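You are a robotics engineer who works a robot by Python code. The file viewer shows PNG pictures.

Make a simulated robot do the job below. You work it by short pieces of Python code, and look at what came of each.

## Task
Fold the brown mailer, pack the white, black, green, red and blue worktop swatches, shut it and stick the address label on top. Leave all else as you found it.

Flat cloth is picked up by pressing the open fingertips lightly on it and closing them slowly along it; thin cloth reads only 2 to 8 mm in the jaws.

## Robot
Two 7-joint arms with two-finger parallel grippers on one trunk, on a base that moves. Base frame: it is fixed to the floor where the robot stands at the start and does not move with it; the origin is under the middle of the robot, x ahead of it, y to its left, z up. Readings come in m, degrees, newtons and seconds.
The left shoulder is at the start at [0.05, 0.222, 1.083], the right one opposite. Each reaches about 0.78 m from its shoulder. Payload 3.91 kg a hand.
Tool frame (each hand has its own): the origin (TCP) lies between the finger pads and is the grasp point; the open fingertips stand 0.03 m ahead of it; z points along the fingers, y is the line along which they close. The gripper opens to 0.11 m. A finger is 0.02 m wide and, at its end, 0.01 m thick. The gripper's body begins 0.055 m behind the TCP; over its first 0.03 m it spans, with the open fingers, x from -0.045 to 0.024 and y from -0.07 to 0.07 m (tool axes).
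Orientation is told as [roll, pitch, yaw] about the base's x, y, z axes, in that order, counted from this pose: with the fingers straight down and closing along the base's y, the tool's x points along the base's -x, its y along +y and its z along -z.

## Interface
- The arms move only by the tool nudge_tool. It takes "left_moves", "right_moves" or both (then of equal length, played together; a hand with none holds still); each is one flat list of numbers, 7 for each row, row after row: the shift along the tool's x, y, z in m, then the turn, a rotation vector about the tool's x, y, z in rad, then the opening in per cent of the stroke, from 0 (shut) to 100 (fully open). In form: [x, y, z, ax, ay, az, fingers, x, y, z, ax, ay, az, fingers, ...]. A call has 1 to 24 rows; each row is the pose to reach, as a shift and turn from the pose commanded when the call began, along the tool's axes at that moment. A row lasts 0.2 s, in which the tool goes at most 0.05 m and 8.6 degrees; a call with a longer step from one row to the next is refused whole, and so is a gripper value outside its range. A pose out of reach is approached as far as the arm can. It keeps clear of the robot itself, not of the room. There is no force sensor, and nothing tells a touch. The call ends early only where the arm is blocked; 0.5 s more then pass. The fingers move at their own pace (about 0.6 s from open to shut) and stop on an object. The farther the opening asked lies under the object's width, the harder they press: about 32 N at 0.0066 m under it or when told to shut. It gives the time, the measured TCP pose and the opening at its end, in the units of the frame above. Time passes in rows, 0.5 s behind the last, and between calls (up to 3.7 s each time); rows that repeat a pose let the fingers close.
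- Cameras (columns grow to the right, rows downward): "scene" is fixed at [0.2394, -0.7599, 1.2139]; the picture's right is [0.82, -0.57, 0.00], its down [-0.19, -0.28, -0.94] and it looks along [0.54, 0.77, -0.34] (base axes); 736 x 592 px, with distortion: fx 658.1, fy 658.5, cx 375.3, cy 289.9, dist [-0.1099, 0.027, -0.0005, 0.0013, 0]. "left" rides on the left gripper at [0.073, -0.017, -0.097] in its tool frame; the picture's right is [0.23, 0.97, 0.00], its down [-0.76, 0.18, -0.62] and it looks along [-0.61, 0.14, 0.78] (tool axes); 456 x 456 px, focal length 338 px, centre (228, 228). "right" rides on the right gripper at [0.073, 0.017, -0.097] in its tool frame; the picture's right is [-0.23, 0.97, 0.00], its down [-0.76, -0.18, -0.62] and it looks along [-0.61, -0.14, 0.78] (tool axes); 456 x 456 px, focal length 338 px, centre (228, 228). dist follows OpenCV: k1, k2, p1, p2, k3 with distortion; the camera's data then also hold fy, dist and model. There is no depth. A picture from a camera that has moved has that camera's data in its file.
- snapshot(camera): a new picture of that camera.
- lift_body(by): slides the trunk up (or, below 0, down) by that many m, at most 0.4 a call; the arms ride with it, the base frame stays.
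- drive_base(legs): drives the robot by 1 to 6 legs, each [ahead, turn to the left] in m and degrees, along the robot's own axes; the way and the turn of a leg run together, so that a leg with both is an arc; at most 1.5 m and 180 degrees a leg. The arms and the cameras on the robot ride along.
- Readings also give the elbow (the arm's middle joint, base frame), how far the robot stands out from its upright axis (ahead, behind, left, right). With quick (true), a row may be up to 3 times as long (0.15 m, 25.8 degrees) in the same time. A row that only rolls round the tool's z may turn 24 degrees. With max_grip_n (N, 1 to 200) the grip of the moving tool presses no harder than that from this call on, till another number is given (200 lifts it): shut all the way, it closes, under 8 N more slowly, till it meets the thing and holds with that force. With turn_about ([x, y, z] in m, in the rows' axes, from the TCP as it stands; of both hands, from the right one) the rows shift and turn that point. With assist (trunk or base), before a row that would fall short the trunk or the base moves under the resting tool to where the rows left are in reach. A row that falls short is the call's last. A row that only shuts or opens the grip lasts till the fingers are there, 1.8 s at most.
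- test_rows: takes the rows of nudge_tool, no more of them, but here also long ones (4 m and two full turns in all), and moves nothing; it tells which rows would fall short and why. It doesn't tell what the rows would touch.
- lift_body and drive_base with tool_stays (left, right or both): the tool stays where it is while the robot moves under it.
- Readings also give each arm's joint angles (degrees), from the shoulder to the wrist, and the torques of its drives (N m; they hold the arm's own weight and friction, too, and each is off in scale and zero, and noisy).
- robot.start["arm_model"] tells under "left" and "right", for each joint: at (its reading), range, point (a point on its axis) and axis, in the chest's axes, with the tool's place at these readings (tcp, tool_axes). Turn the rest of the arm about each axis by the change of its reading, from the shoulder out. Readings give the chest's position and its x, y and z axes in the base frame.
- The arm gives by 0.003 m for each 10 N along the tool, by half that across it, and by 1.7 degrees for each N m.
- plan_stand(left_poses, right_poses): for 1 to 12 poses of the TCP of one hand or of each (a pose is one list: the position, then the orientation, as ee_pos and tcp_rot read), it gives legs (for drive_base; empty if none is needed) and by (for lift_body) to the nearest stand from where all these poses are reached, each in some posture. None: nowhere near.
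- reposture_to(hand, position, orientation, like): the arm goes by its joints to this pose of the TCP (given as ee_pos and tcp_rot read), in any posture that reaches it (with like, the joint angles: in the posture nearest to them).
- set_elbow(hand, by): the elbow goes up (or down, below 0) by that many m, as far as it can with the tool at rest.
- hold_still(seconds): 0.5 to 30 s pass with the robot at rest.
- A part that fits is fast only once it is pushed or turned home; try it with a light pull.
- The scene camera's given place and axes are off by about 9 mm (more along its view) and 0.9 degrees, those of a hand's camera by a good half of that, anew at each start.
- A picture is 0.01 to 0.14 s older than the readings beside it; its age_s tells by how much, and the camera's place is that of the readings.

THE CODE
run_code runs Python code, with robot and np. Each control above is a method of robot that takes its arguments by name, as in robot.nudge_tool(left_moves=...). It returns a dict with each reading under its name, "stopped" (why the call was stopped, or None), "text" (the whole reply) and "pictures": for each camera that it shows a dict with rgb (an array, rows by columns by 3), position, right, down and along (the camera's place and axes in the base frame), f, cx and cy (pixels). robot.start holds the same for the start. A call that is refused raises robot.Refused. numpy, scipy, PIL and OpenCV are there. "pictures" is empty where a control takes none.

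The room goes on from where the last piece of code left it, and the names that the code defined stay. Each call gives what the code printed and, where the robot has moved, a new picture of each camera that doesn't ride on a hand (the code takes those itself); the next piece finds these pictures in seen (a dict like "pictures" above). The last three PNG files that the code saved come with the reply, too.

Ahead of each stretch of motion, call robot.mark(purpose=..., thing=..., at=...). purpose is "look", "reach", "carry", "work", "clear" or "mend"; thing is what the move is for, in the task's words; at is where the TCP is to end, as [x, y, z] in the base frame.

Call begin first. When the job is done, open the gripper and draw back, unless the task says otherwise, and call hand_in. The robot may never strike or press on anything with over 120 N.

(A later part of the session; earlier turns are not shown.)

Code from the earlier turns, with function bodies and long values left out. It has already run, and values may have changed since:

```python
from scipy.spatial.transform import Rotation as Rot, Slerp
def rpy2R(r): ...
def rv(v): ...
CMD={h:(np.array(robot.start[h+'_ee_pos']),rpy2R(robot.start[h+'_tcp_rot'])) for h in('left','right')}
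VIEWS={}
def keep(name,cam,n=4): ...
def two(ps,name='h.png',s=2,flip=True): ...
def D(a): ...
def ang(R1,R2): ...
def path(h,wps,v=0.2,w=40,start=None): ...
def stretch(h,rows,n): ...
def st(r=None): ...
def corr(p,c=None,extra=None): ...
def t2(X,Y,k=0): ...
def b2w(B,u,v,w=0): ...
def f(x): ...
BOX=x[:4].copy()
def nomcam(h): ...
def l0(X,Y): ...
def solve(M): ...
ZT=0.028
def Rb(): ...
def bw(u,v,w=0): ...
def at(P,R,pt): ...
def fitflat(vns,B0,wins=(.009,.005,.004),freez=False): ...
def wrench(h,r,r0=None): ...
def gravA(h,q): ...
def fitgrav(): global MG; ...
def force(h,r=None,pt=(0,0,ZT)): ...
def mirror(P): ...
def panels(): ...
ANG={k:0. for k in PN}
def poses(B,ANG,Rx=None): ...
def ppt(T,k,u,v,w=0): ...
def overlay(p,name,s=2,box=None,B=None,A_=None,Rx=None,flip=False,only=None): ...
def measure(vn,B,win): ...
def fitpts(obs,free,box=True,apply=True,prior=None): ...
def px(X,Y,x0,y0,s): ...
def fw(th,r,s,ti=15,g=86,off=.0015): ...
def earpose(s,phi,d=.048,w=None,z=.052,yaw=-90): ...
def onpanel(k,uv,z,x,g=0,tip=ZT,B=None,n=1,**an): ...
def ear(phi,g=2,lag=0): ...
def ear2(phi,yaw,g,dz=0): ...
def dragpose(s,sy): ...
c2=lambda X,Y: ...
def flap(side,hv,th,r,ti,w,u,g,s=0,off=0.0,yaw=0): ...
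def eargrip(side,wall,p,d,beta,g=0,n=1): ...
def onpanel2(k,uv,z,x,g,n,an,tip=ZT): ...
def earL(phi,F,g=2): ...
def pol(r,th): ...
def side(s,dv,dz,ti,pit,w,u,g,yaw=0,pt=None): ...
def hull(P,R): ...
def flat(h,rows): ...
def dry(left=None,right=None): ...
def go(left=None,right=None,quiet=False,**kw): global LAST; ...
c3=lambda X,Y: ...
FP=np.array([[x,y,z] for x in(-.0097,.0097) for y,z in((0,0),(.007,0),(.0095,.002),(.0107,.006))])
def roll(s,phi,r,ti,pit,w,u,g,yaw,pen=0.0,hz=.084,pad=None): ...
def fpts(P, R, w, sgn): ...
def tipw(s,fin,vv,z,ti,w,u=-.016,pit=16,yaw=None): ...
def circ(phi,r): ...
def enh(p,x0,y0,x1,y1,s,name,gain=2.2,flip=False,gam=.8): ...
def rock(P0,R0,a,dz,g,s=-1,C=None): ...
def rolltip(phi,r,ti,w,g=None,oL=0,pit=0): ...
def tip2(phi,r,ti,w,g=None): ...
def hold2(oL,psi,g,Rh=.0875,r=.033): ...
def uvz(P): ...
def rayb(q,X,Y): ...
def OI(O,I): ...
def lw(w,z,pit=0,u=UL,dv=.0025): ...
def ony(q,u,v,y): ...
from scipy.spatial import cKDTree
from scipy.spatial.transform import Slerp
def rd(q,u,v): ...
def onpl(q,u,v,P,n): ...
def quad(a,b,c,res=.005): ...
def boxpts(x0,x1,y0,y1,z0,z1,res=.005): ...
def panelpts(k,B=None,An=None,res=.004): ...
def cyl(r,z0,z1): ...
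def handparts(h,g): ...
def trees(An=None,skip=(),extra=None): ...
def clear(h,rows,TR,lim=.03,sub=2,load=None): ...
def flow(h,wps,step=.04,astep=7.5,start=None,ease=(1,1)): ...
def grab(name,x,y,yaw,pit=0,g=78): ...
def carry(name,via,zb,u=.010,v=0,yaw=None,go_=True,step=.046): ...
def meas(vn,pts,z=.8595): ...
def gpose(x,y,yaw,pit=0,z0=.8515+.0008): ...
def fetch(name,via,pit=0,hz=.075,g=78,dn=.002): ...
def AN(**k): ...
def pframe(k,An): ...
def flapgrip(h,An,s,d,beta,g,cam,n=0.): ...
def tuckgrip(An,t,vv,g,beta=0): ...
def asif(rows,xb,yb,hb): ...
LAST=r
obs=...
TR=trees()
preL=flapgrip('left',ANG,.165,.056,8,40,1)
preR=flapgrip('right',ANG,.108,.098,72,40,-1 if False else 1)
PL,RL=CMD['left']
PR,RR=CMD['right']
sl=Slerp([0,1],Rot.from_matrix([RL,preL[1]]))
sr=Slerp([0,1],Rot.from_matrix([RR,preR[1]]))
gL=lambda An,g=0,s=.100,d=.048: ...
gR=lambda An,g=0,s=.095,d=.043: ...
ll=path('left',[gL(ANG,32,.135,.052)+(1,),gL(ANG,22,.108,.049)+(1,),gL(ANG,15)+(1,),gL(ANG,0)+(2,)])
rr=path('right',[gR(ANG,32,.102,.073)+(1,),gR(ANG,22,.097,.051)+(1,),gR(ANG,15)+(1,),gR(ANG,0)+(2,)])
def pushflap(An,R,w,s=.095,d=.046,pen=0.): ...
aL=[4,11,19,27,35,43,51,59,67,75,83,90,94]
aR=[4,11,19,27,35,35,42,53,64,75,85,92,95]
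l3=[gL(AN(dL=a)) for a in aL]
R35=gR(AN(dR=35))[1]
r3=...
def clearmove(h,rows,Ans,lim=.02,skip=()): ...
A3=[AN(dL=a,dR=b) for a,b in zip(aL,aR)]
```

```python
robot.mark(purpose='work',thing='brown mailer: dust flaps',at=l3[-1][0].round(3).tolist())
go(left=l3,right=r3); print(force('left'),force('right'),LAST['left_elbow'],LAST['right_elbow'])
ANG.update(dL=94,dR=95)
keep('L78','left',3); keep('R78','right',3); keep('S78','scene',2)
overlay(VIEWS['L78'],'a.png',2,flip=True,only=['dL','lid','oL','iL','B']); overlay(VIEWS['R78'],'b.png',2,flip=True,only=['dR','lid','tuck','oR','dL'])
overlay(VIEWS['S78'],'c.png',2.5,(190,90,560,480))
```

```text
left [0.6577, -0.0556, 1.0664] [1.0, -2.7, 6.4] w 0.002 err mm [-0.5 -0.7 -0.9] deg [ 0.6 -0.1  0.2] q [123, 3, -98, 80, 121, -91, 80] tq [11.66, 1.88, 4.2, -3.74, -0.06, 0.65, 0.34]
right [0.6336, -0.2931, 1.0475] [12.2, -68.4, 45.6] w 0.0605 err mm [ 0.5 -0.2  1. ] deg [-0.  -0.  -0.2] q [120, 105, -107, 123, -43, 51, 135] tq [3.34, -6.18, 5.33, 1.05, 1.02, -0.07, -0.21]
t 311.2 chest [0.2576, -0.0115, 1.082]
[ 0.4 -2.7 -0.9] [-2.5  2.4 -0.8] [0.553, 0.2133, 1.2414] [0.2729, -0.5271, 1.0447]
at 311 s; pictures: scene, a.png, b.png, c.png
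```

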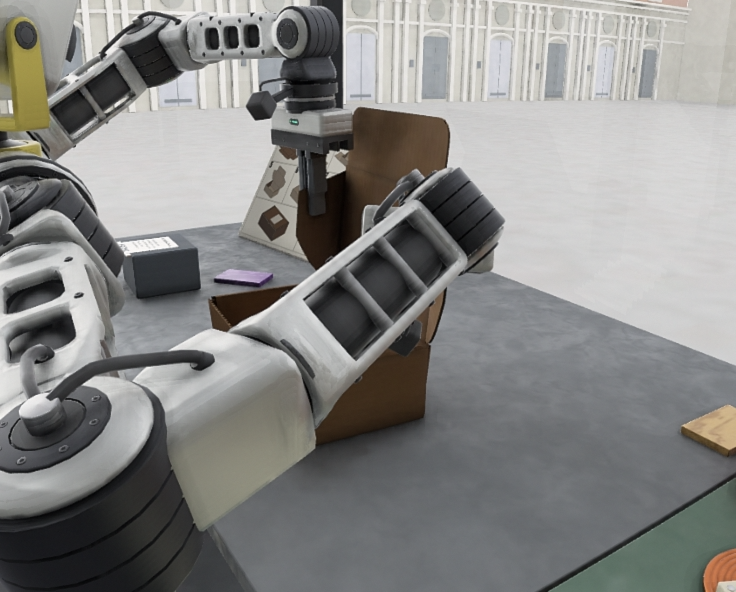

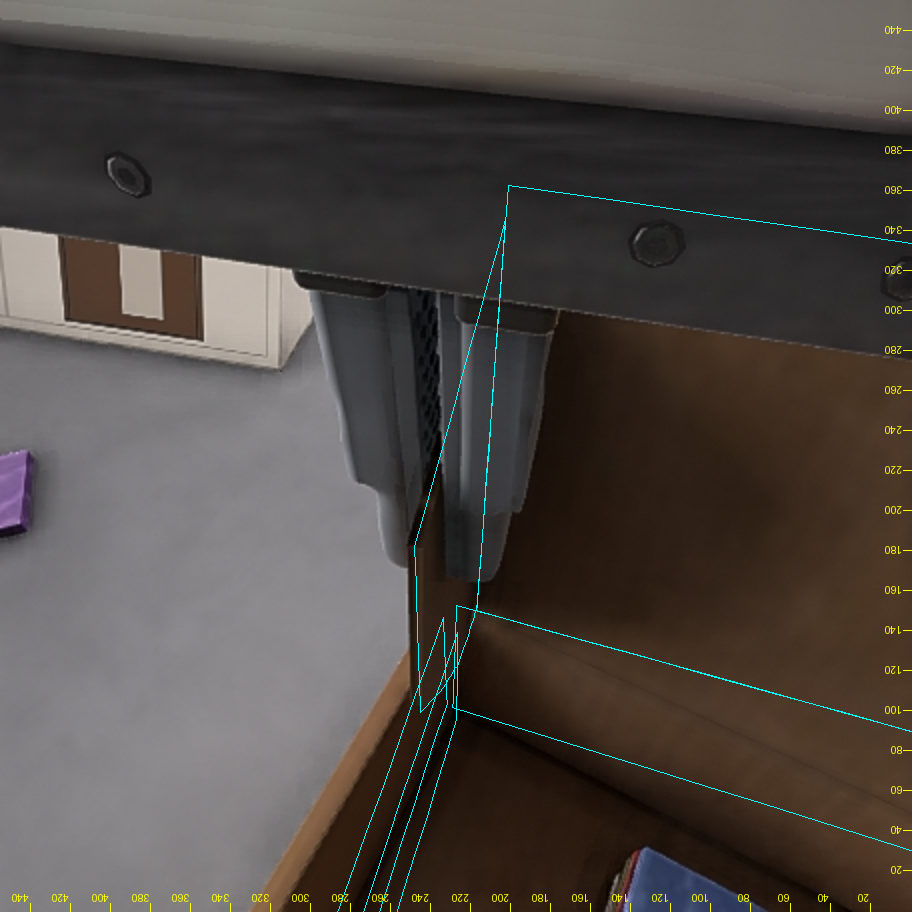

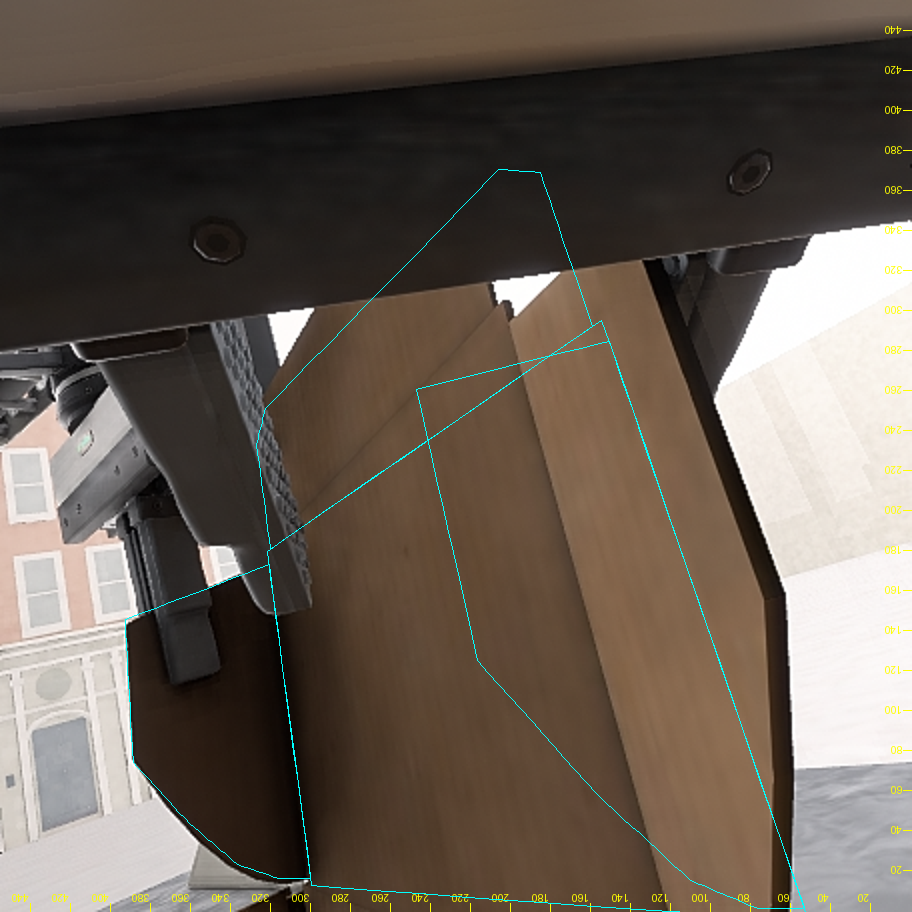

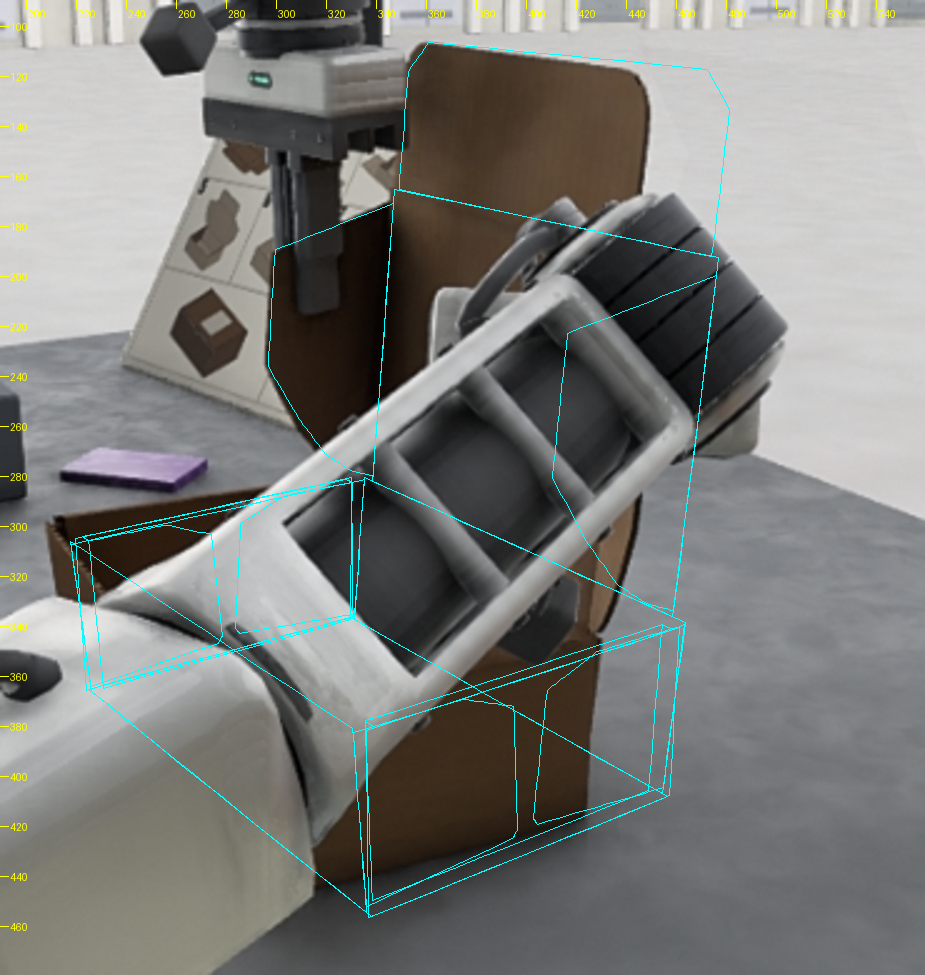

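```python
enh(VIEWS['R78'],0,0,456,456,2,'a.png',flip=True,gain=1.5)
BOX[:]=[.598,-.152,.8545,D(-9)]; ANG.update(dR=30,dL=104)
obs=[('R78','lid',(.3214,-.1162,0),t2(505,301)),('R78','dR',(.314,-.1162,0),t2(512,320)),('R78','dR',(.232,-.1903,0),t2(765,600)),('R78','dL',(.291,.1903,0),t2(127,622)),('R78','dL',(.232,.1903,0),t2(133,762)),
('S78','base',(.0807,-.1302,-.003),px(586,822,190,90,2.5)),('S78','oR',(.082,-.2097,-.003),px(600,638,190,90,2.5)),('S78','F',(-.1639,.124,-.0015),px(47,522,190,90,2.5)),('S78','dL',(.291,.1903,0),px(275,250,190,90,2.5)),
('L78','base',(.079,.119,0),t2(458,716))]
fitpts(obs,['dR','dL','B'],prior=[.05,.05,.5])
overlay(VIEWS['R78'],'b.png',2,flip=True,only=['dR','lid','tuck','oR','dL']); overlay(VIEWS['S78'],'c.png',2.5,(190,90,560,480))
P,R=np.array(LAST['right_ee_pos']),rpy2R(LAST['right_tcp_rot']); T=poses(BOX,ANG)
for sg in(1,-1):
    for pt in([.0097,sg*.0302,ZT],[-.0097,sg*.0302,ZT],[0,sg*.0302,ZT-.04]):
        W=P+R@pt; l=T['dR'][0].T@(W-T['dR'][1]); l2=T['lid'][0].T@(W-T['lid'][1]); print(sg,'flap s,d,n',np.round([l[0]-.1633,-l[1]-.1162,l[2]],4),'lid v,n',l2[1:].round(4))
```

```text
{'dR': np.float64(26.5), 'dL': np.float64(103.6), 'B': np.float64(84.3)} [ 0.5922 -0.1532  0.8545 -0.1424] yaw -8.16 res [-0.3 -1.4 -0.2 -4.3 -0.2 -8.   0.9  1.6  0.4 -0.2  0.7  3.9 -0.7  5.6  0.2  0.4  0.5  0.2 -0.8  0.5]
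1 flap s,d,n [0.0904 0.0096 0.0584] lid v,n [-0.0988  0.0565]
1 flap s,d,n [0.1087 0.0034 0.0588] lid v,n [-0.093   0.0541]
1 flap s,d,n [0.1124 0.0444 0.0576] lid v,n [-0.1302  0.0714]
-1 flap s,d,n [ 0.0911  0.0078 -0.002 ] lid v,n [-0.1241  0.0017]
-1 flap s,d,n [ 0.1095  0.0016 -0.0016] lid v,n [-0.1184 -0.0007]
-1 flap s,d,n [ 0.1132  0.0426 -0.0027] lid v,n [-0.1555  0.0165]
at 311 s; pictures: a.png, b.png, c.png
```

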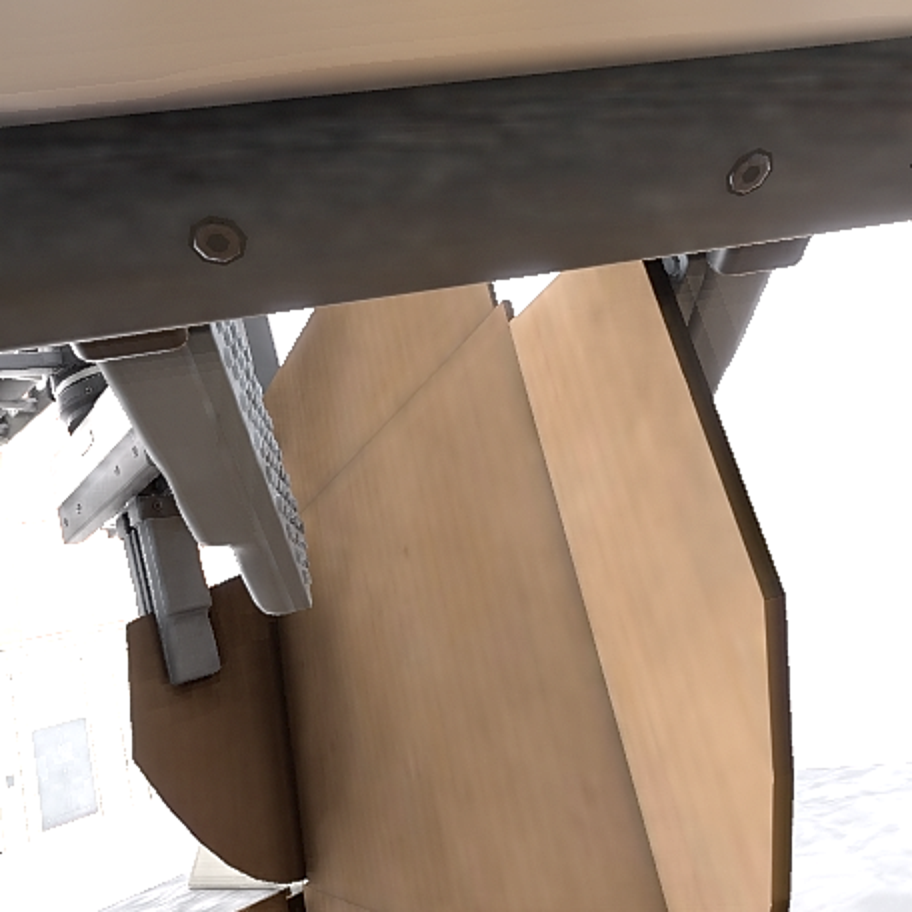

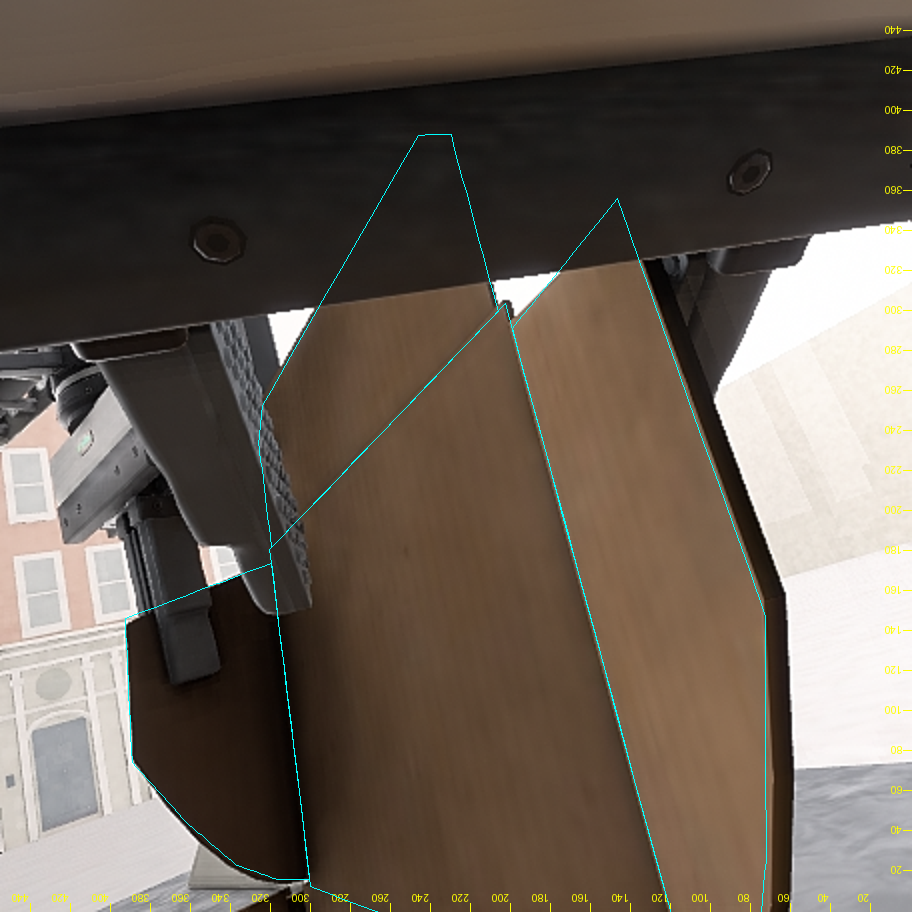

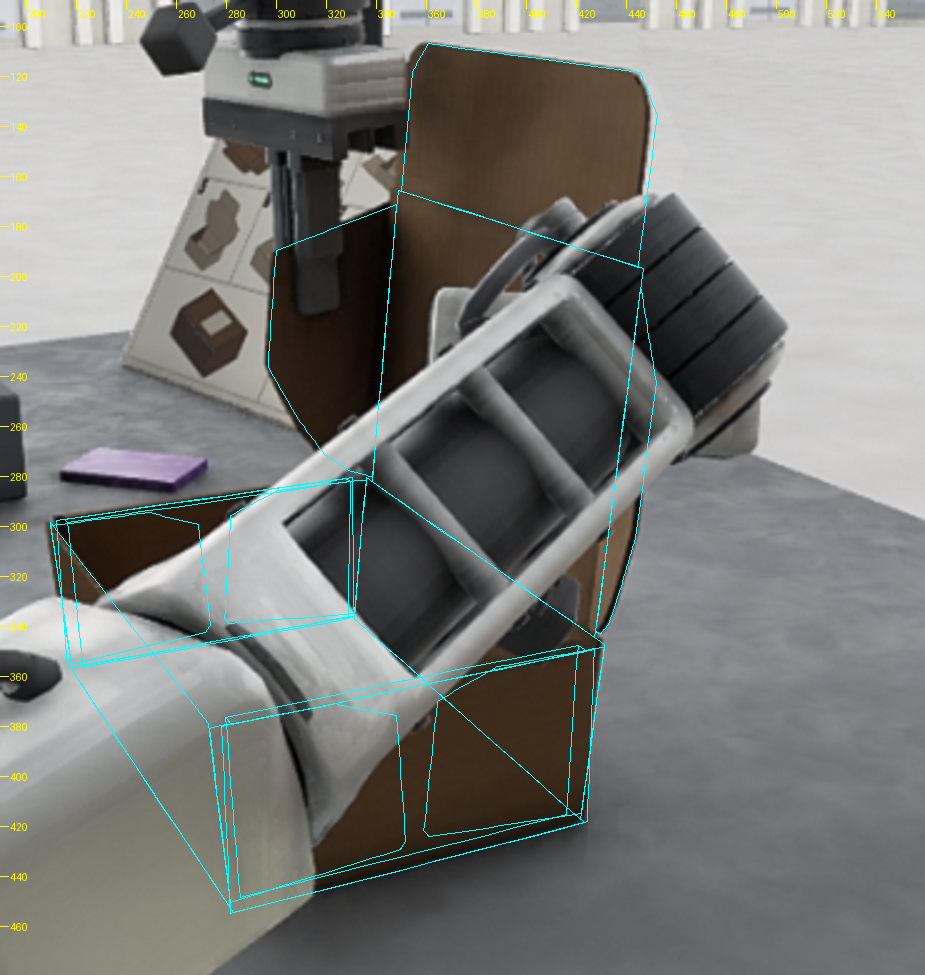

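```python
B0=BOX.copy(); piv=ppt(poses(BOX,ANG),'dL',.1633+.10,.1162,-.0015)
def setyaw(a):
    Q=rv([0,0,D(a)-B0[3]]); c=piv+Q@(np.array([B0[0],B0[1],piv[2]])-piv); BOX[:]=[c[0],c[1],B0[2],D(a)]
dP=CMD['left'][0]-gL(ANG)[0]; dRo=CMD['left'][1]@gL(ANG)[1].T; print('left offset',dP.round(4),np.degrees(Rot.from_matrix(dRo).as_rotvec()).round(1))
gR2=lambda An,g=0,d=.037,n=0: flapgrip('right',An,.100,d,72,g,1,n=n)
g0=gR2(ANG); ny=poses(BOX,ANG)['dR'][0][:,2]
rr=[(gR2(ANG,d=.022)[0]+ny*.016,g0[1],45),(gR2(ANG,d=.035)[0]+ny*.004,g0[1],18),(g0[0],g0[1],0),(g0[0],g0[1],0),(g0[0],g0[1],0)]
print('first step',(rr[0][0]-CMD['right'][0]).round(4),ang(rr[0][1],CMD['right'][1]))
ll=[CMD['left']+(0,)]*5
for f in(.12,.32,.55,.78,.94,1):
    setyaw(-8.16+f*11.2); An=AN(dR=26.5+f*39.5,dL=103.6-f*9.6); a=gL(An); ll.append((a[0]+dP,dRo@a[1],0)); rr.append(gR2(An))
BOXn=BOX.copy(); print(BOXn); ANGn=An
# push stage
def pushR(a,hand,w,d=.054,pen=0.,**k):
    return pushflap(AN(dR=a,**k),gR2(AN(dR=hand))[1],w,s=.098,d=d,pen=pen)
t=dry(left=ll,right=rr+[pushR(70,60,.03,.04),pushR(78,52,.05,.046),pushR(86,44,.06,.05),pushR(95,36,.06,.052)])
BOX[:]=B0
if 'short' not in t:
    robot.mark(purpose='mend',thing='brown mailer: right dust flap',at=rr[-1][0].round(3).tolist())
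    go(left=ll,right=rr); BOX[:]=BOXn; ANG.update(ANGn); print(force('left'),force('right'))
    keep('L79','left',2); keep('R79','right',3); keep('S79','scene',2)
    overlay(VIEWS['L79'],'a.png',2,flip=True,only=['dL','lid','oL','iL','B']); overlay(VIEWS['R79'],'b.png',2,flip=True,only=['dR','lid','tuck','oR','dL'])
    overlay(VIEWS['S79'],'c.png',2.5,(190,90,560,480))
```

```text
left offset [ 0.0003  0.0022 -0.    ] [-1.  -0.2  0.9]
first step [ 0.0019 -0.0213  0.0003] 2.1555858142725657
[ 0.6142 -0.1735  0.8545  0.0531]
dry 15 rows: every row is in reach
left [0.6576, -0.0583, 1.0661] [0.1, -2.5, 6.9] w 0.0021 err mm [-1.1 -2.6 -1.4] deg [ 0.7 -0.  -1. ] q [123, 3, -98, 80, 121, -90, 80] tq [12.09, 3.89, 3.33, -3.73, 0.06, -0.58, 0.55]
right [0.665, -0.3103, 1.0498] [6.6, -66.6, 22.1] w 0.0025 err mm [0.7 4.1 0.7] deg [0.2 0.2 1.2] q [43, 116, -44, 135, -66, 12, 173] tq [2.08, 7.12, 4.29, -4.1, -0.04, -0.79, -0.11]
t 314.4 chest [0.2563, -0.012, 1.0819]
[-1.2  2.9  1. ] [ 1.2 -5.3 -2.2]
at 314 s; pictures: scene, a.png, b.png, c.png
```

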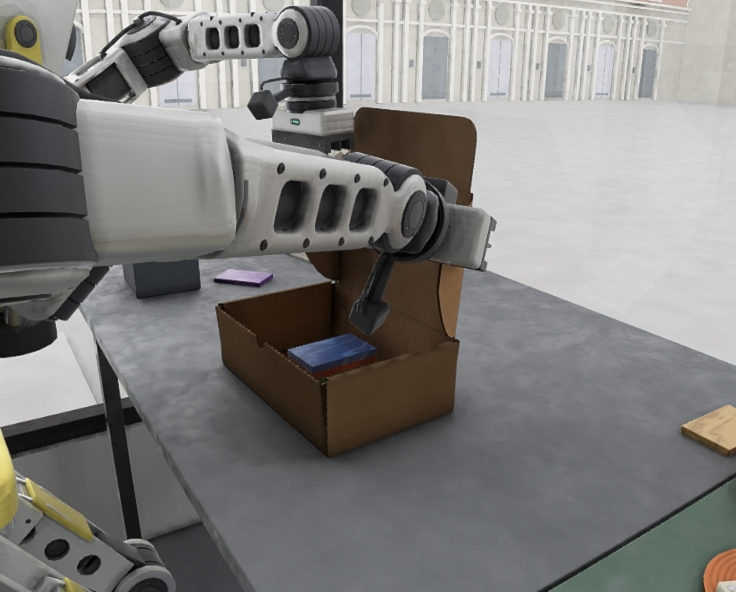

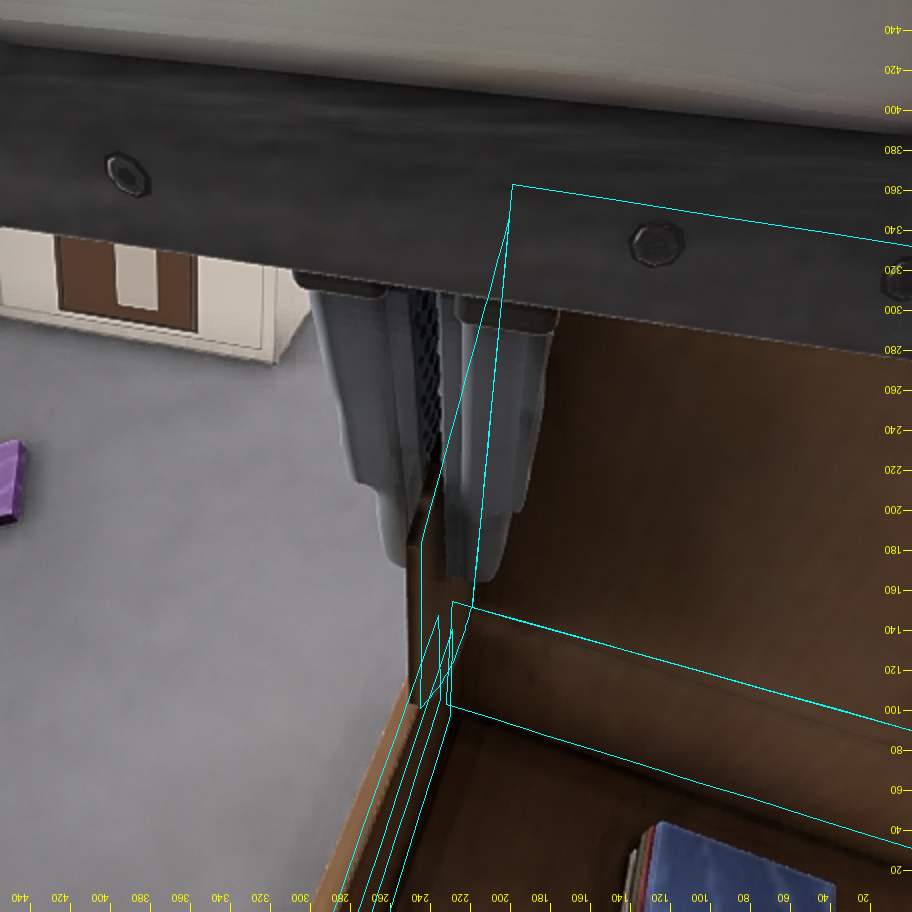

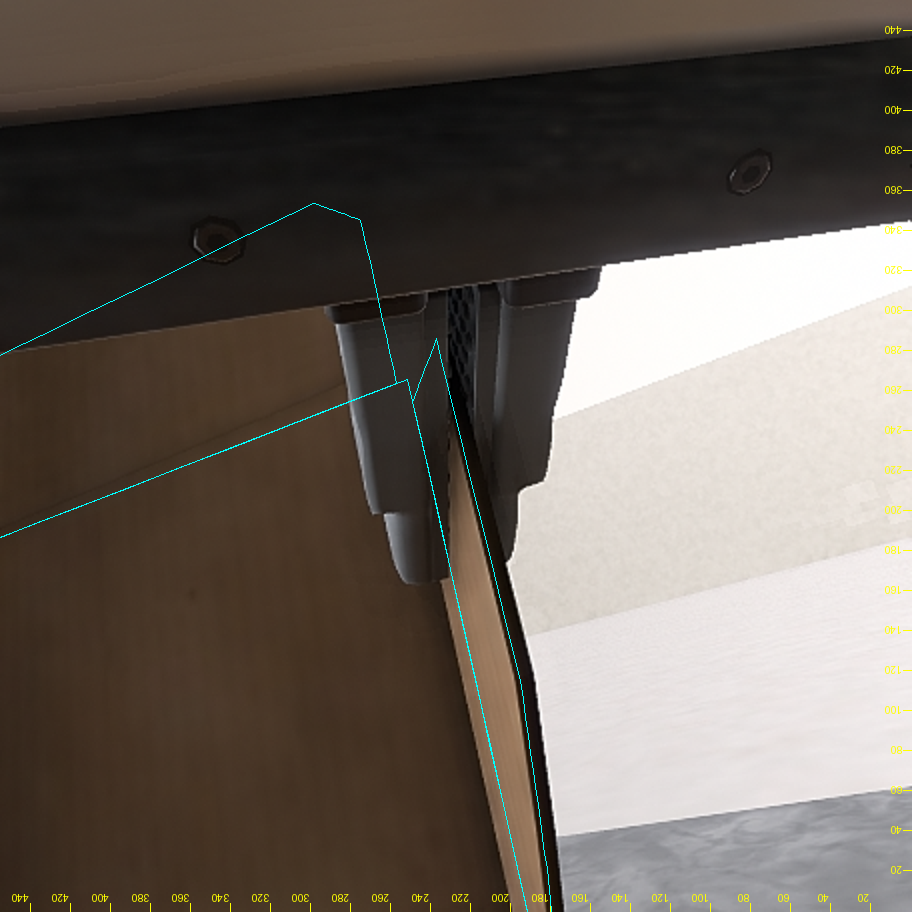

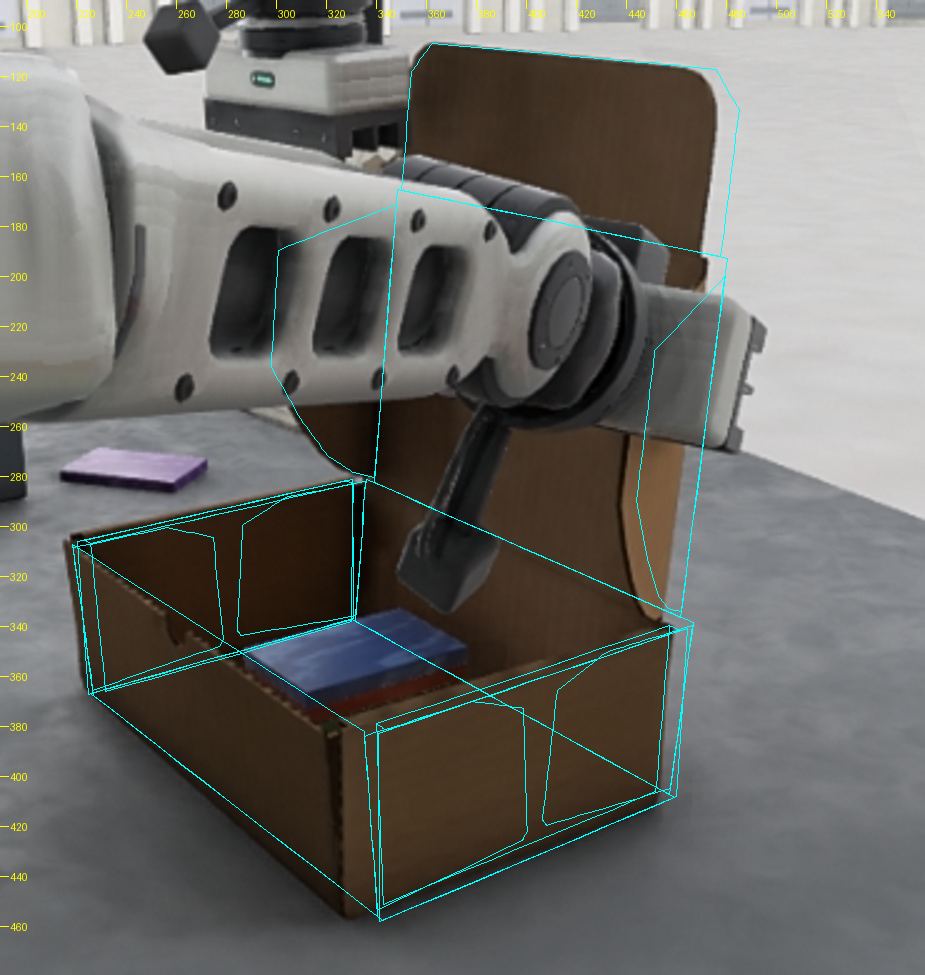

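```python
obs=[('S79','base',(-.0807,-.1302,-.003),px(344,918,190,90,2.5)),('S79','base',(.0807,-.1302,-.003),px(661,806,190,90,2.5)),('S79','oR',(.082,-.2097,-.003),px(674,628,190,90,2.5)),('S79','oR',(-.082,-.2097,-.003),px(342,730,190,90,2.5)),
('S79','F',(-.1639,.124,-.0015),px(64,540,190,90,2.5)),('S79','lid',(.3214,-.1162,0),px(706,258,190,90,2.5)),('S79','dR',(.232,-.1903,-.0015),px(619,503,190,90,2.5)),('R79','dR',(.232,-.1903,0),t2(518,680)),('L79','base',(.079,.119,0),t2(455,710)),('L79','dL',(.291,.1903,-.0015),t2(411,545))]
fitpts(obs,['dR','dL','B'],prior=[.01,.01,.1])
print(LAST['right_elbow'],LAST['left_elbow'])
T=poses(BOX,ANG)
for h,k,sg in(('right','dR',-1),('left','dL',1)):
    P,R=np.array(LAST[h+'_ee_pos']),rpy2R(LAST[h+'_tcp_rot']); l=T[k][0].T@(P+R[:,2]*ZT-T[k][1]); print(h,'tip s,d,n',np.round([l[0]-.1633,sg*l[1]-.1162,l[2]+.0015],4),'axis in flap',(T[k][0].T@R[:,2]).round(3),(T[k][0].T@R[:,1]).round(3))
```

```text
{'dR': np.float64(60.5), 'dL': np.float64(97.4), 'B': np.float64(84.5)} [ 0.609  -0.168   0.8545  0.0069] yaw 0.4 res [ 2.5  4.2 -1.2  2.2 -1.3  2.8  0.8  1.9 -0.5 -0.4  0.1  1.   2.7  2.1  0.1 -6.4  1.5  0.6 -0.1  0.4]
[0.255, -0.5051, 1.1753] [0.553, 0.2133, 1.2414]
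right tip s,d,n [ 0.102   0.0251 -0.0005] axis in flap [-0.316  0.948 -0.026] [0.001 0.028 1.   ]
left tip s,d,n [0.0988 0.0481 0.002 ] axis in flap [-0.99  -0.138  0.011] [-0.009 -0.015 -1.   ]
at 314 s; pictures: none, as the robot has not moved
```

```python
oR=np.array([0,-.0035,0])
Rbase=lambda hand: flapgrip('right',AN(dR=hand,B=84.5,lid=0),.1,.03,72,0,1)[1]
def pushR(a,hand,w,d=.055,pen=0.,s=.098,**k):
    p=pushflap(AN(dR=a,**k),Rbase(hand),w,s=s,d=d,pen=pen+.0012); return (p[0]+oR,p[1],p[2])
P,R=CMD['right']
rr=[(P+[0,.003,0],R,12)]+[pushR(a,h,w,d,pen) for a,h,w,d,pen in [(60.5,60.5,.022,.040,-.001),(61,58,.034,.053,-.001),(68,52,.046,.056,0),(77,45,.056,.056,0),(86,38,.06,.056,0),(93,31,.06,.056,0),(97,25,.06,.056,0)]]
print([((b[0]-a[0])*1e3).round(0).tolist() for a,b in zip([CMD['right']]+rr,rr)])
As=[AN(dR=a) for a in(60.5,60.5,61,68,77,86,93,97)]
clearmove('right',[(r_[0]-oR,r_[1],r_[2]) for r_ in rr[2:]],As[2:])
if 'short' not in dry(right=rr):
    robot.mark(purpose='work',thing='brown mailer: right dust flap',at=rr[-1][0].round(3).tolist())
    go(right=rr); ANG['dR']=97; print(force('left'),force('right'),LAST['right_elbow'])
    keep('L80','left',2); keep('R80','right',3); keep('S80','scene',2)
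    overlay(VIEWS['L80'],'a.png',2,flip=True,only=['dL','lid','oL','iL','B']); overlay(VIEWS['R80'],'b.png',2,flip=True,only=['dR','lid','tuck','oR','dL'])
    overlay(VIEWS['S80'],'c.png',2.5,(190,90,560,480))
```

```text
[[0.0, 3.0, 0.0], [-17.0, -3.0, -2.0], [-14.0, -2.0, 1.0], [-10.0, 6.0, 1.0], [-7.0, 7.0, 1.0], [-3.0, 4.0, 0.0], [-0.0, 2.0, 0.0], [1.0, -0.0, -0.0]]
right {'f-|dR': (1, 1)}
dry 8 rows: every row is in reach
left [0.6576, -0.0563, 1.0658] [0.1, -2.4, 7.8] w 0.002 err mm [-1.1 -0.6 -1.7] deg [ 0.7  0.1 -0.1] q [123, 3, -98, 80, 121, -90, 81] tq [12.11, 2.33, 4.77, -4.23, -0.15, 0.64, 0.22]
right [0.6139, -0.2978, 1.0516] [13.7, -69.1, 52.5] w 0.06 err mm [-0.5  0.3  1.1] deg [-0.1 -0.1  0. ] q [82, 105, -76, 120, -24, 55, 116] tq [3.03, -0.29, 5.8, 0.59, 0.98, 0.04, -0.19]
t 316.5 chest [0.2568, -0.0119, 1.0816]
[ 0.8 -2.6  1.3] [-1.   2.8 -0.8] [0.2654, -0.5261, 1.0933]
at 316 s; pictures: scene, a.png, b.png, c.png
```

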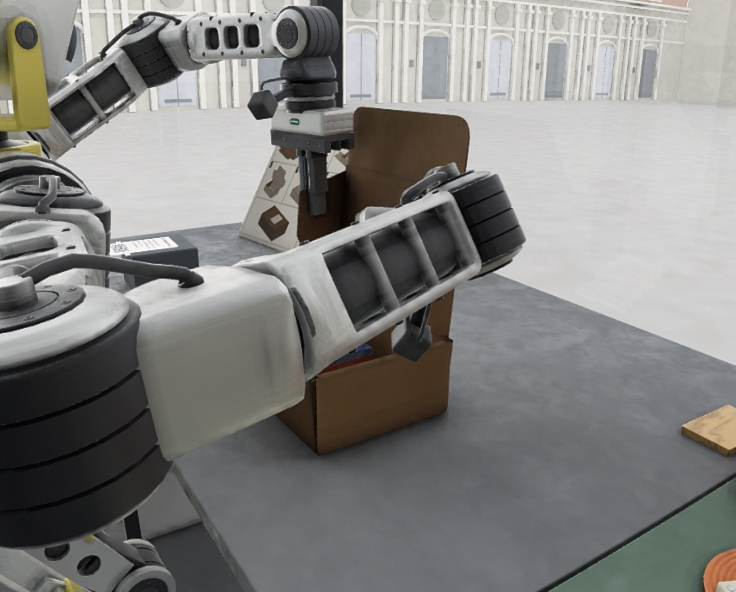

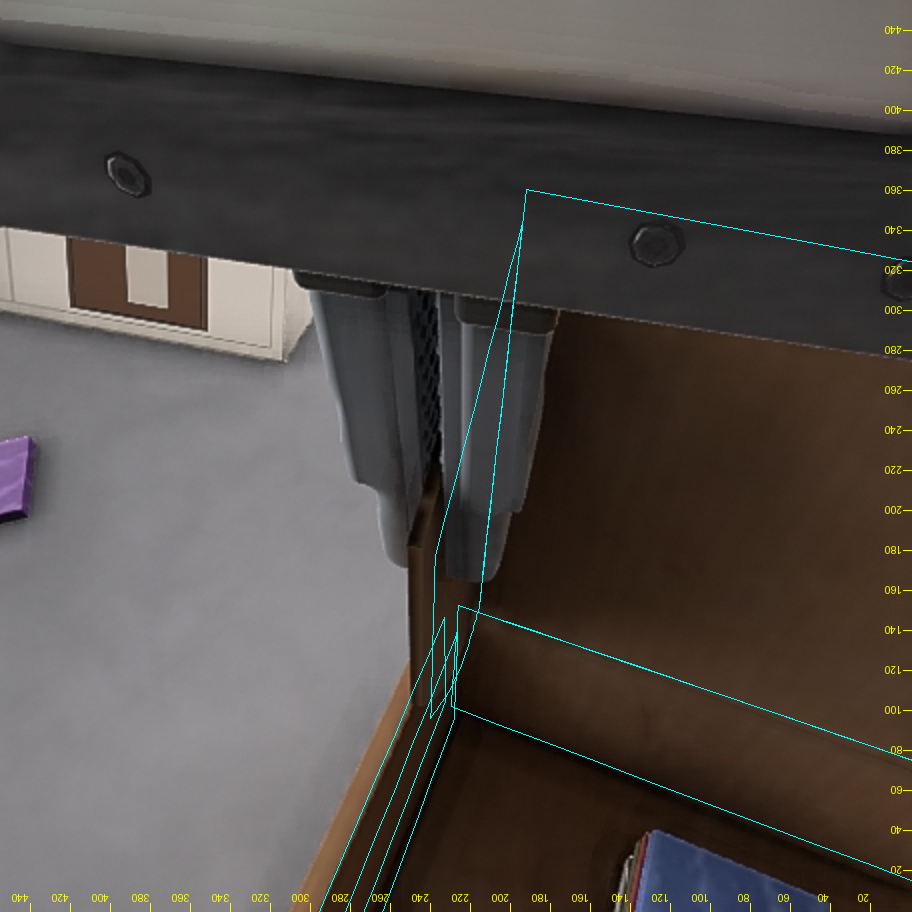

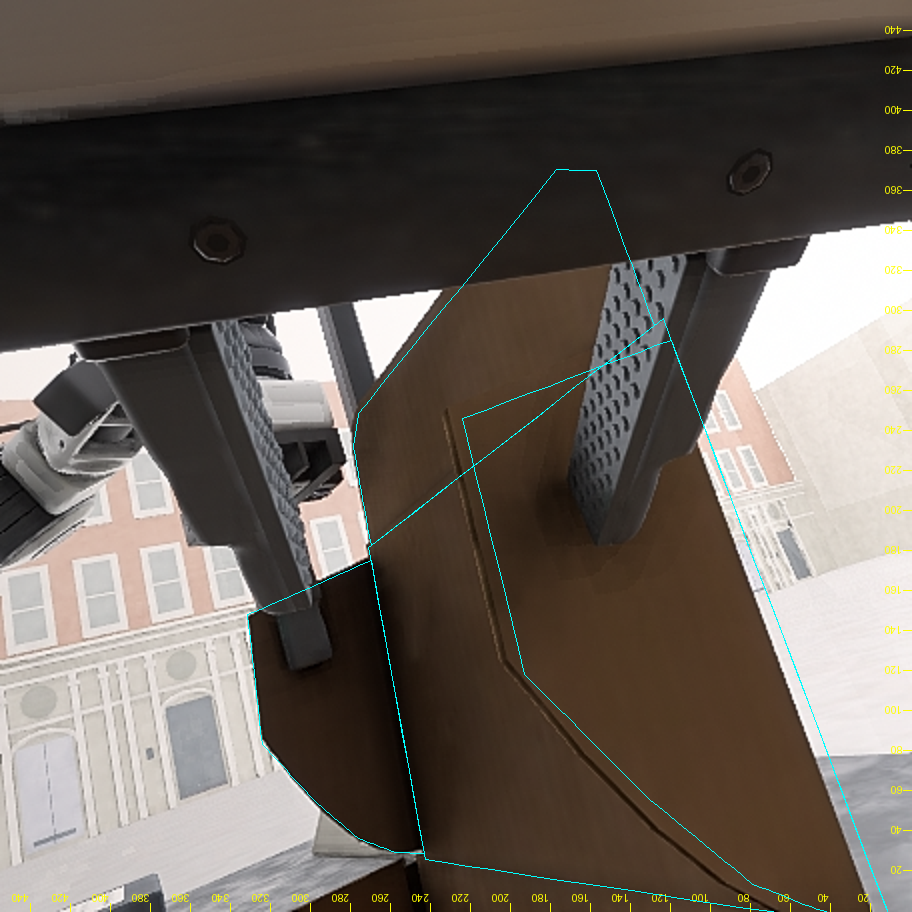

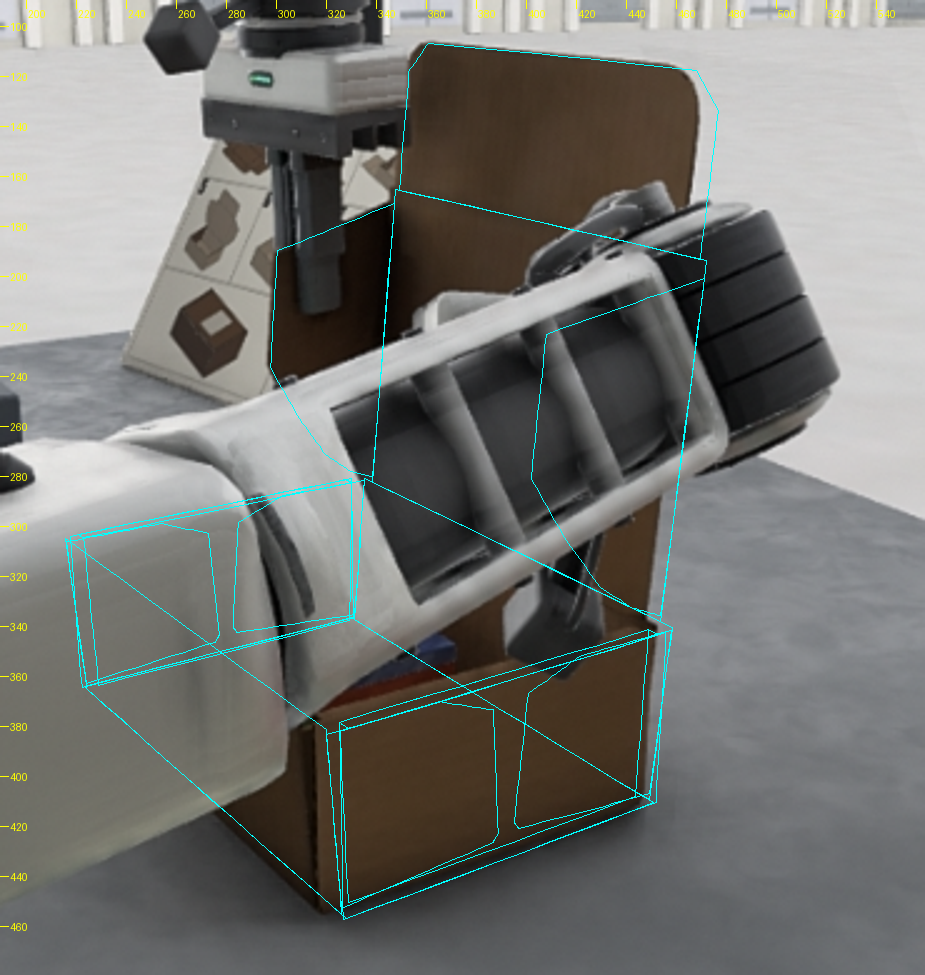

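```python
st()
print(force('left'),force('right'))
B0=BOX.copy(); A0=dict(ANG)
S=VIEWS['S80']
enh(S,190,90,550,490,2.5,'s.png',gain=1.1,gam=1)
two([VIEWS['L80'],VIEWS['R80']])
overlay(S,'o.png',2.5,(190,90,550,490))
```

```text
left [0.6576, -0.0563, 1.0658] [0.1, -2.4, 7.8] w 0.002 err mm [-1.1 -0.6 -1.7] deg [ 0.7  0.1 -0.1] q [123, 3, -98, 80, 121, -90, 81] tq [12.11, 2.33, 4.77, -4.23, -0.15, 0.64, 0.22]
right [0.6139, -0.2978, 1.0516] [13.7, -69.1, 52.5] w 0.06 err mm [-0.5  0.3  1.1] deg [-0.1 -0.1  0. ] q [82, 105, -76, 120, -24, 55, 116] tq [3.03, -0.29, 5.8, 0.59, 0.98, 0.04, -0.19]
t 316.5 chest [0.2568, -0.0119, 1.0816]
[ 0.8 -2.6  1.3] [-1.   2.8 -0.8]
at 316 s; pictures: s.png, h.png, o.png
```

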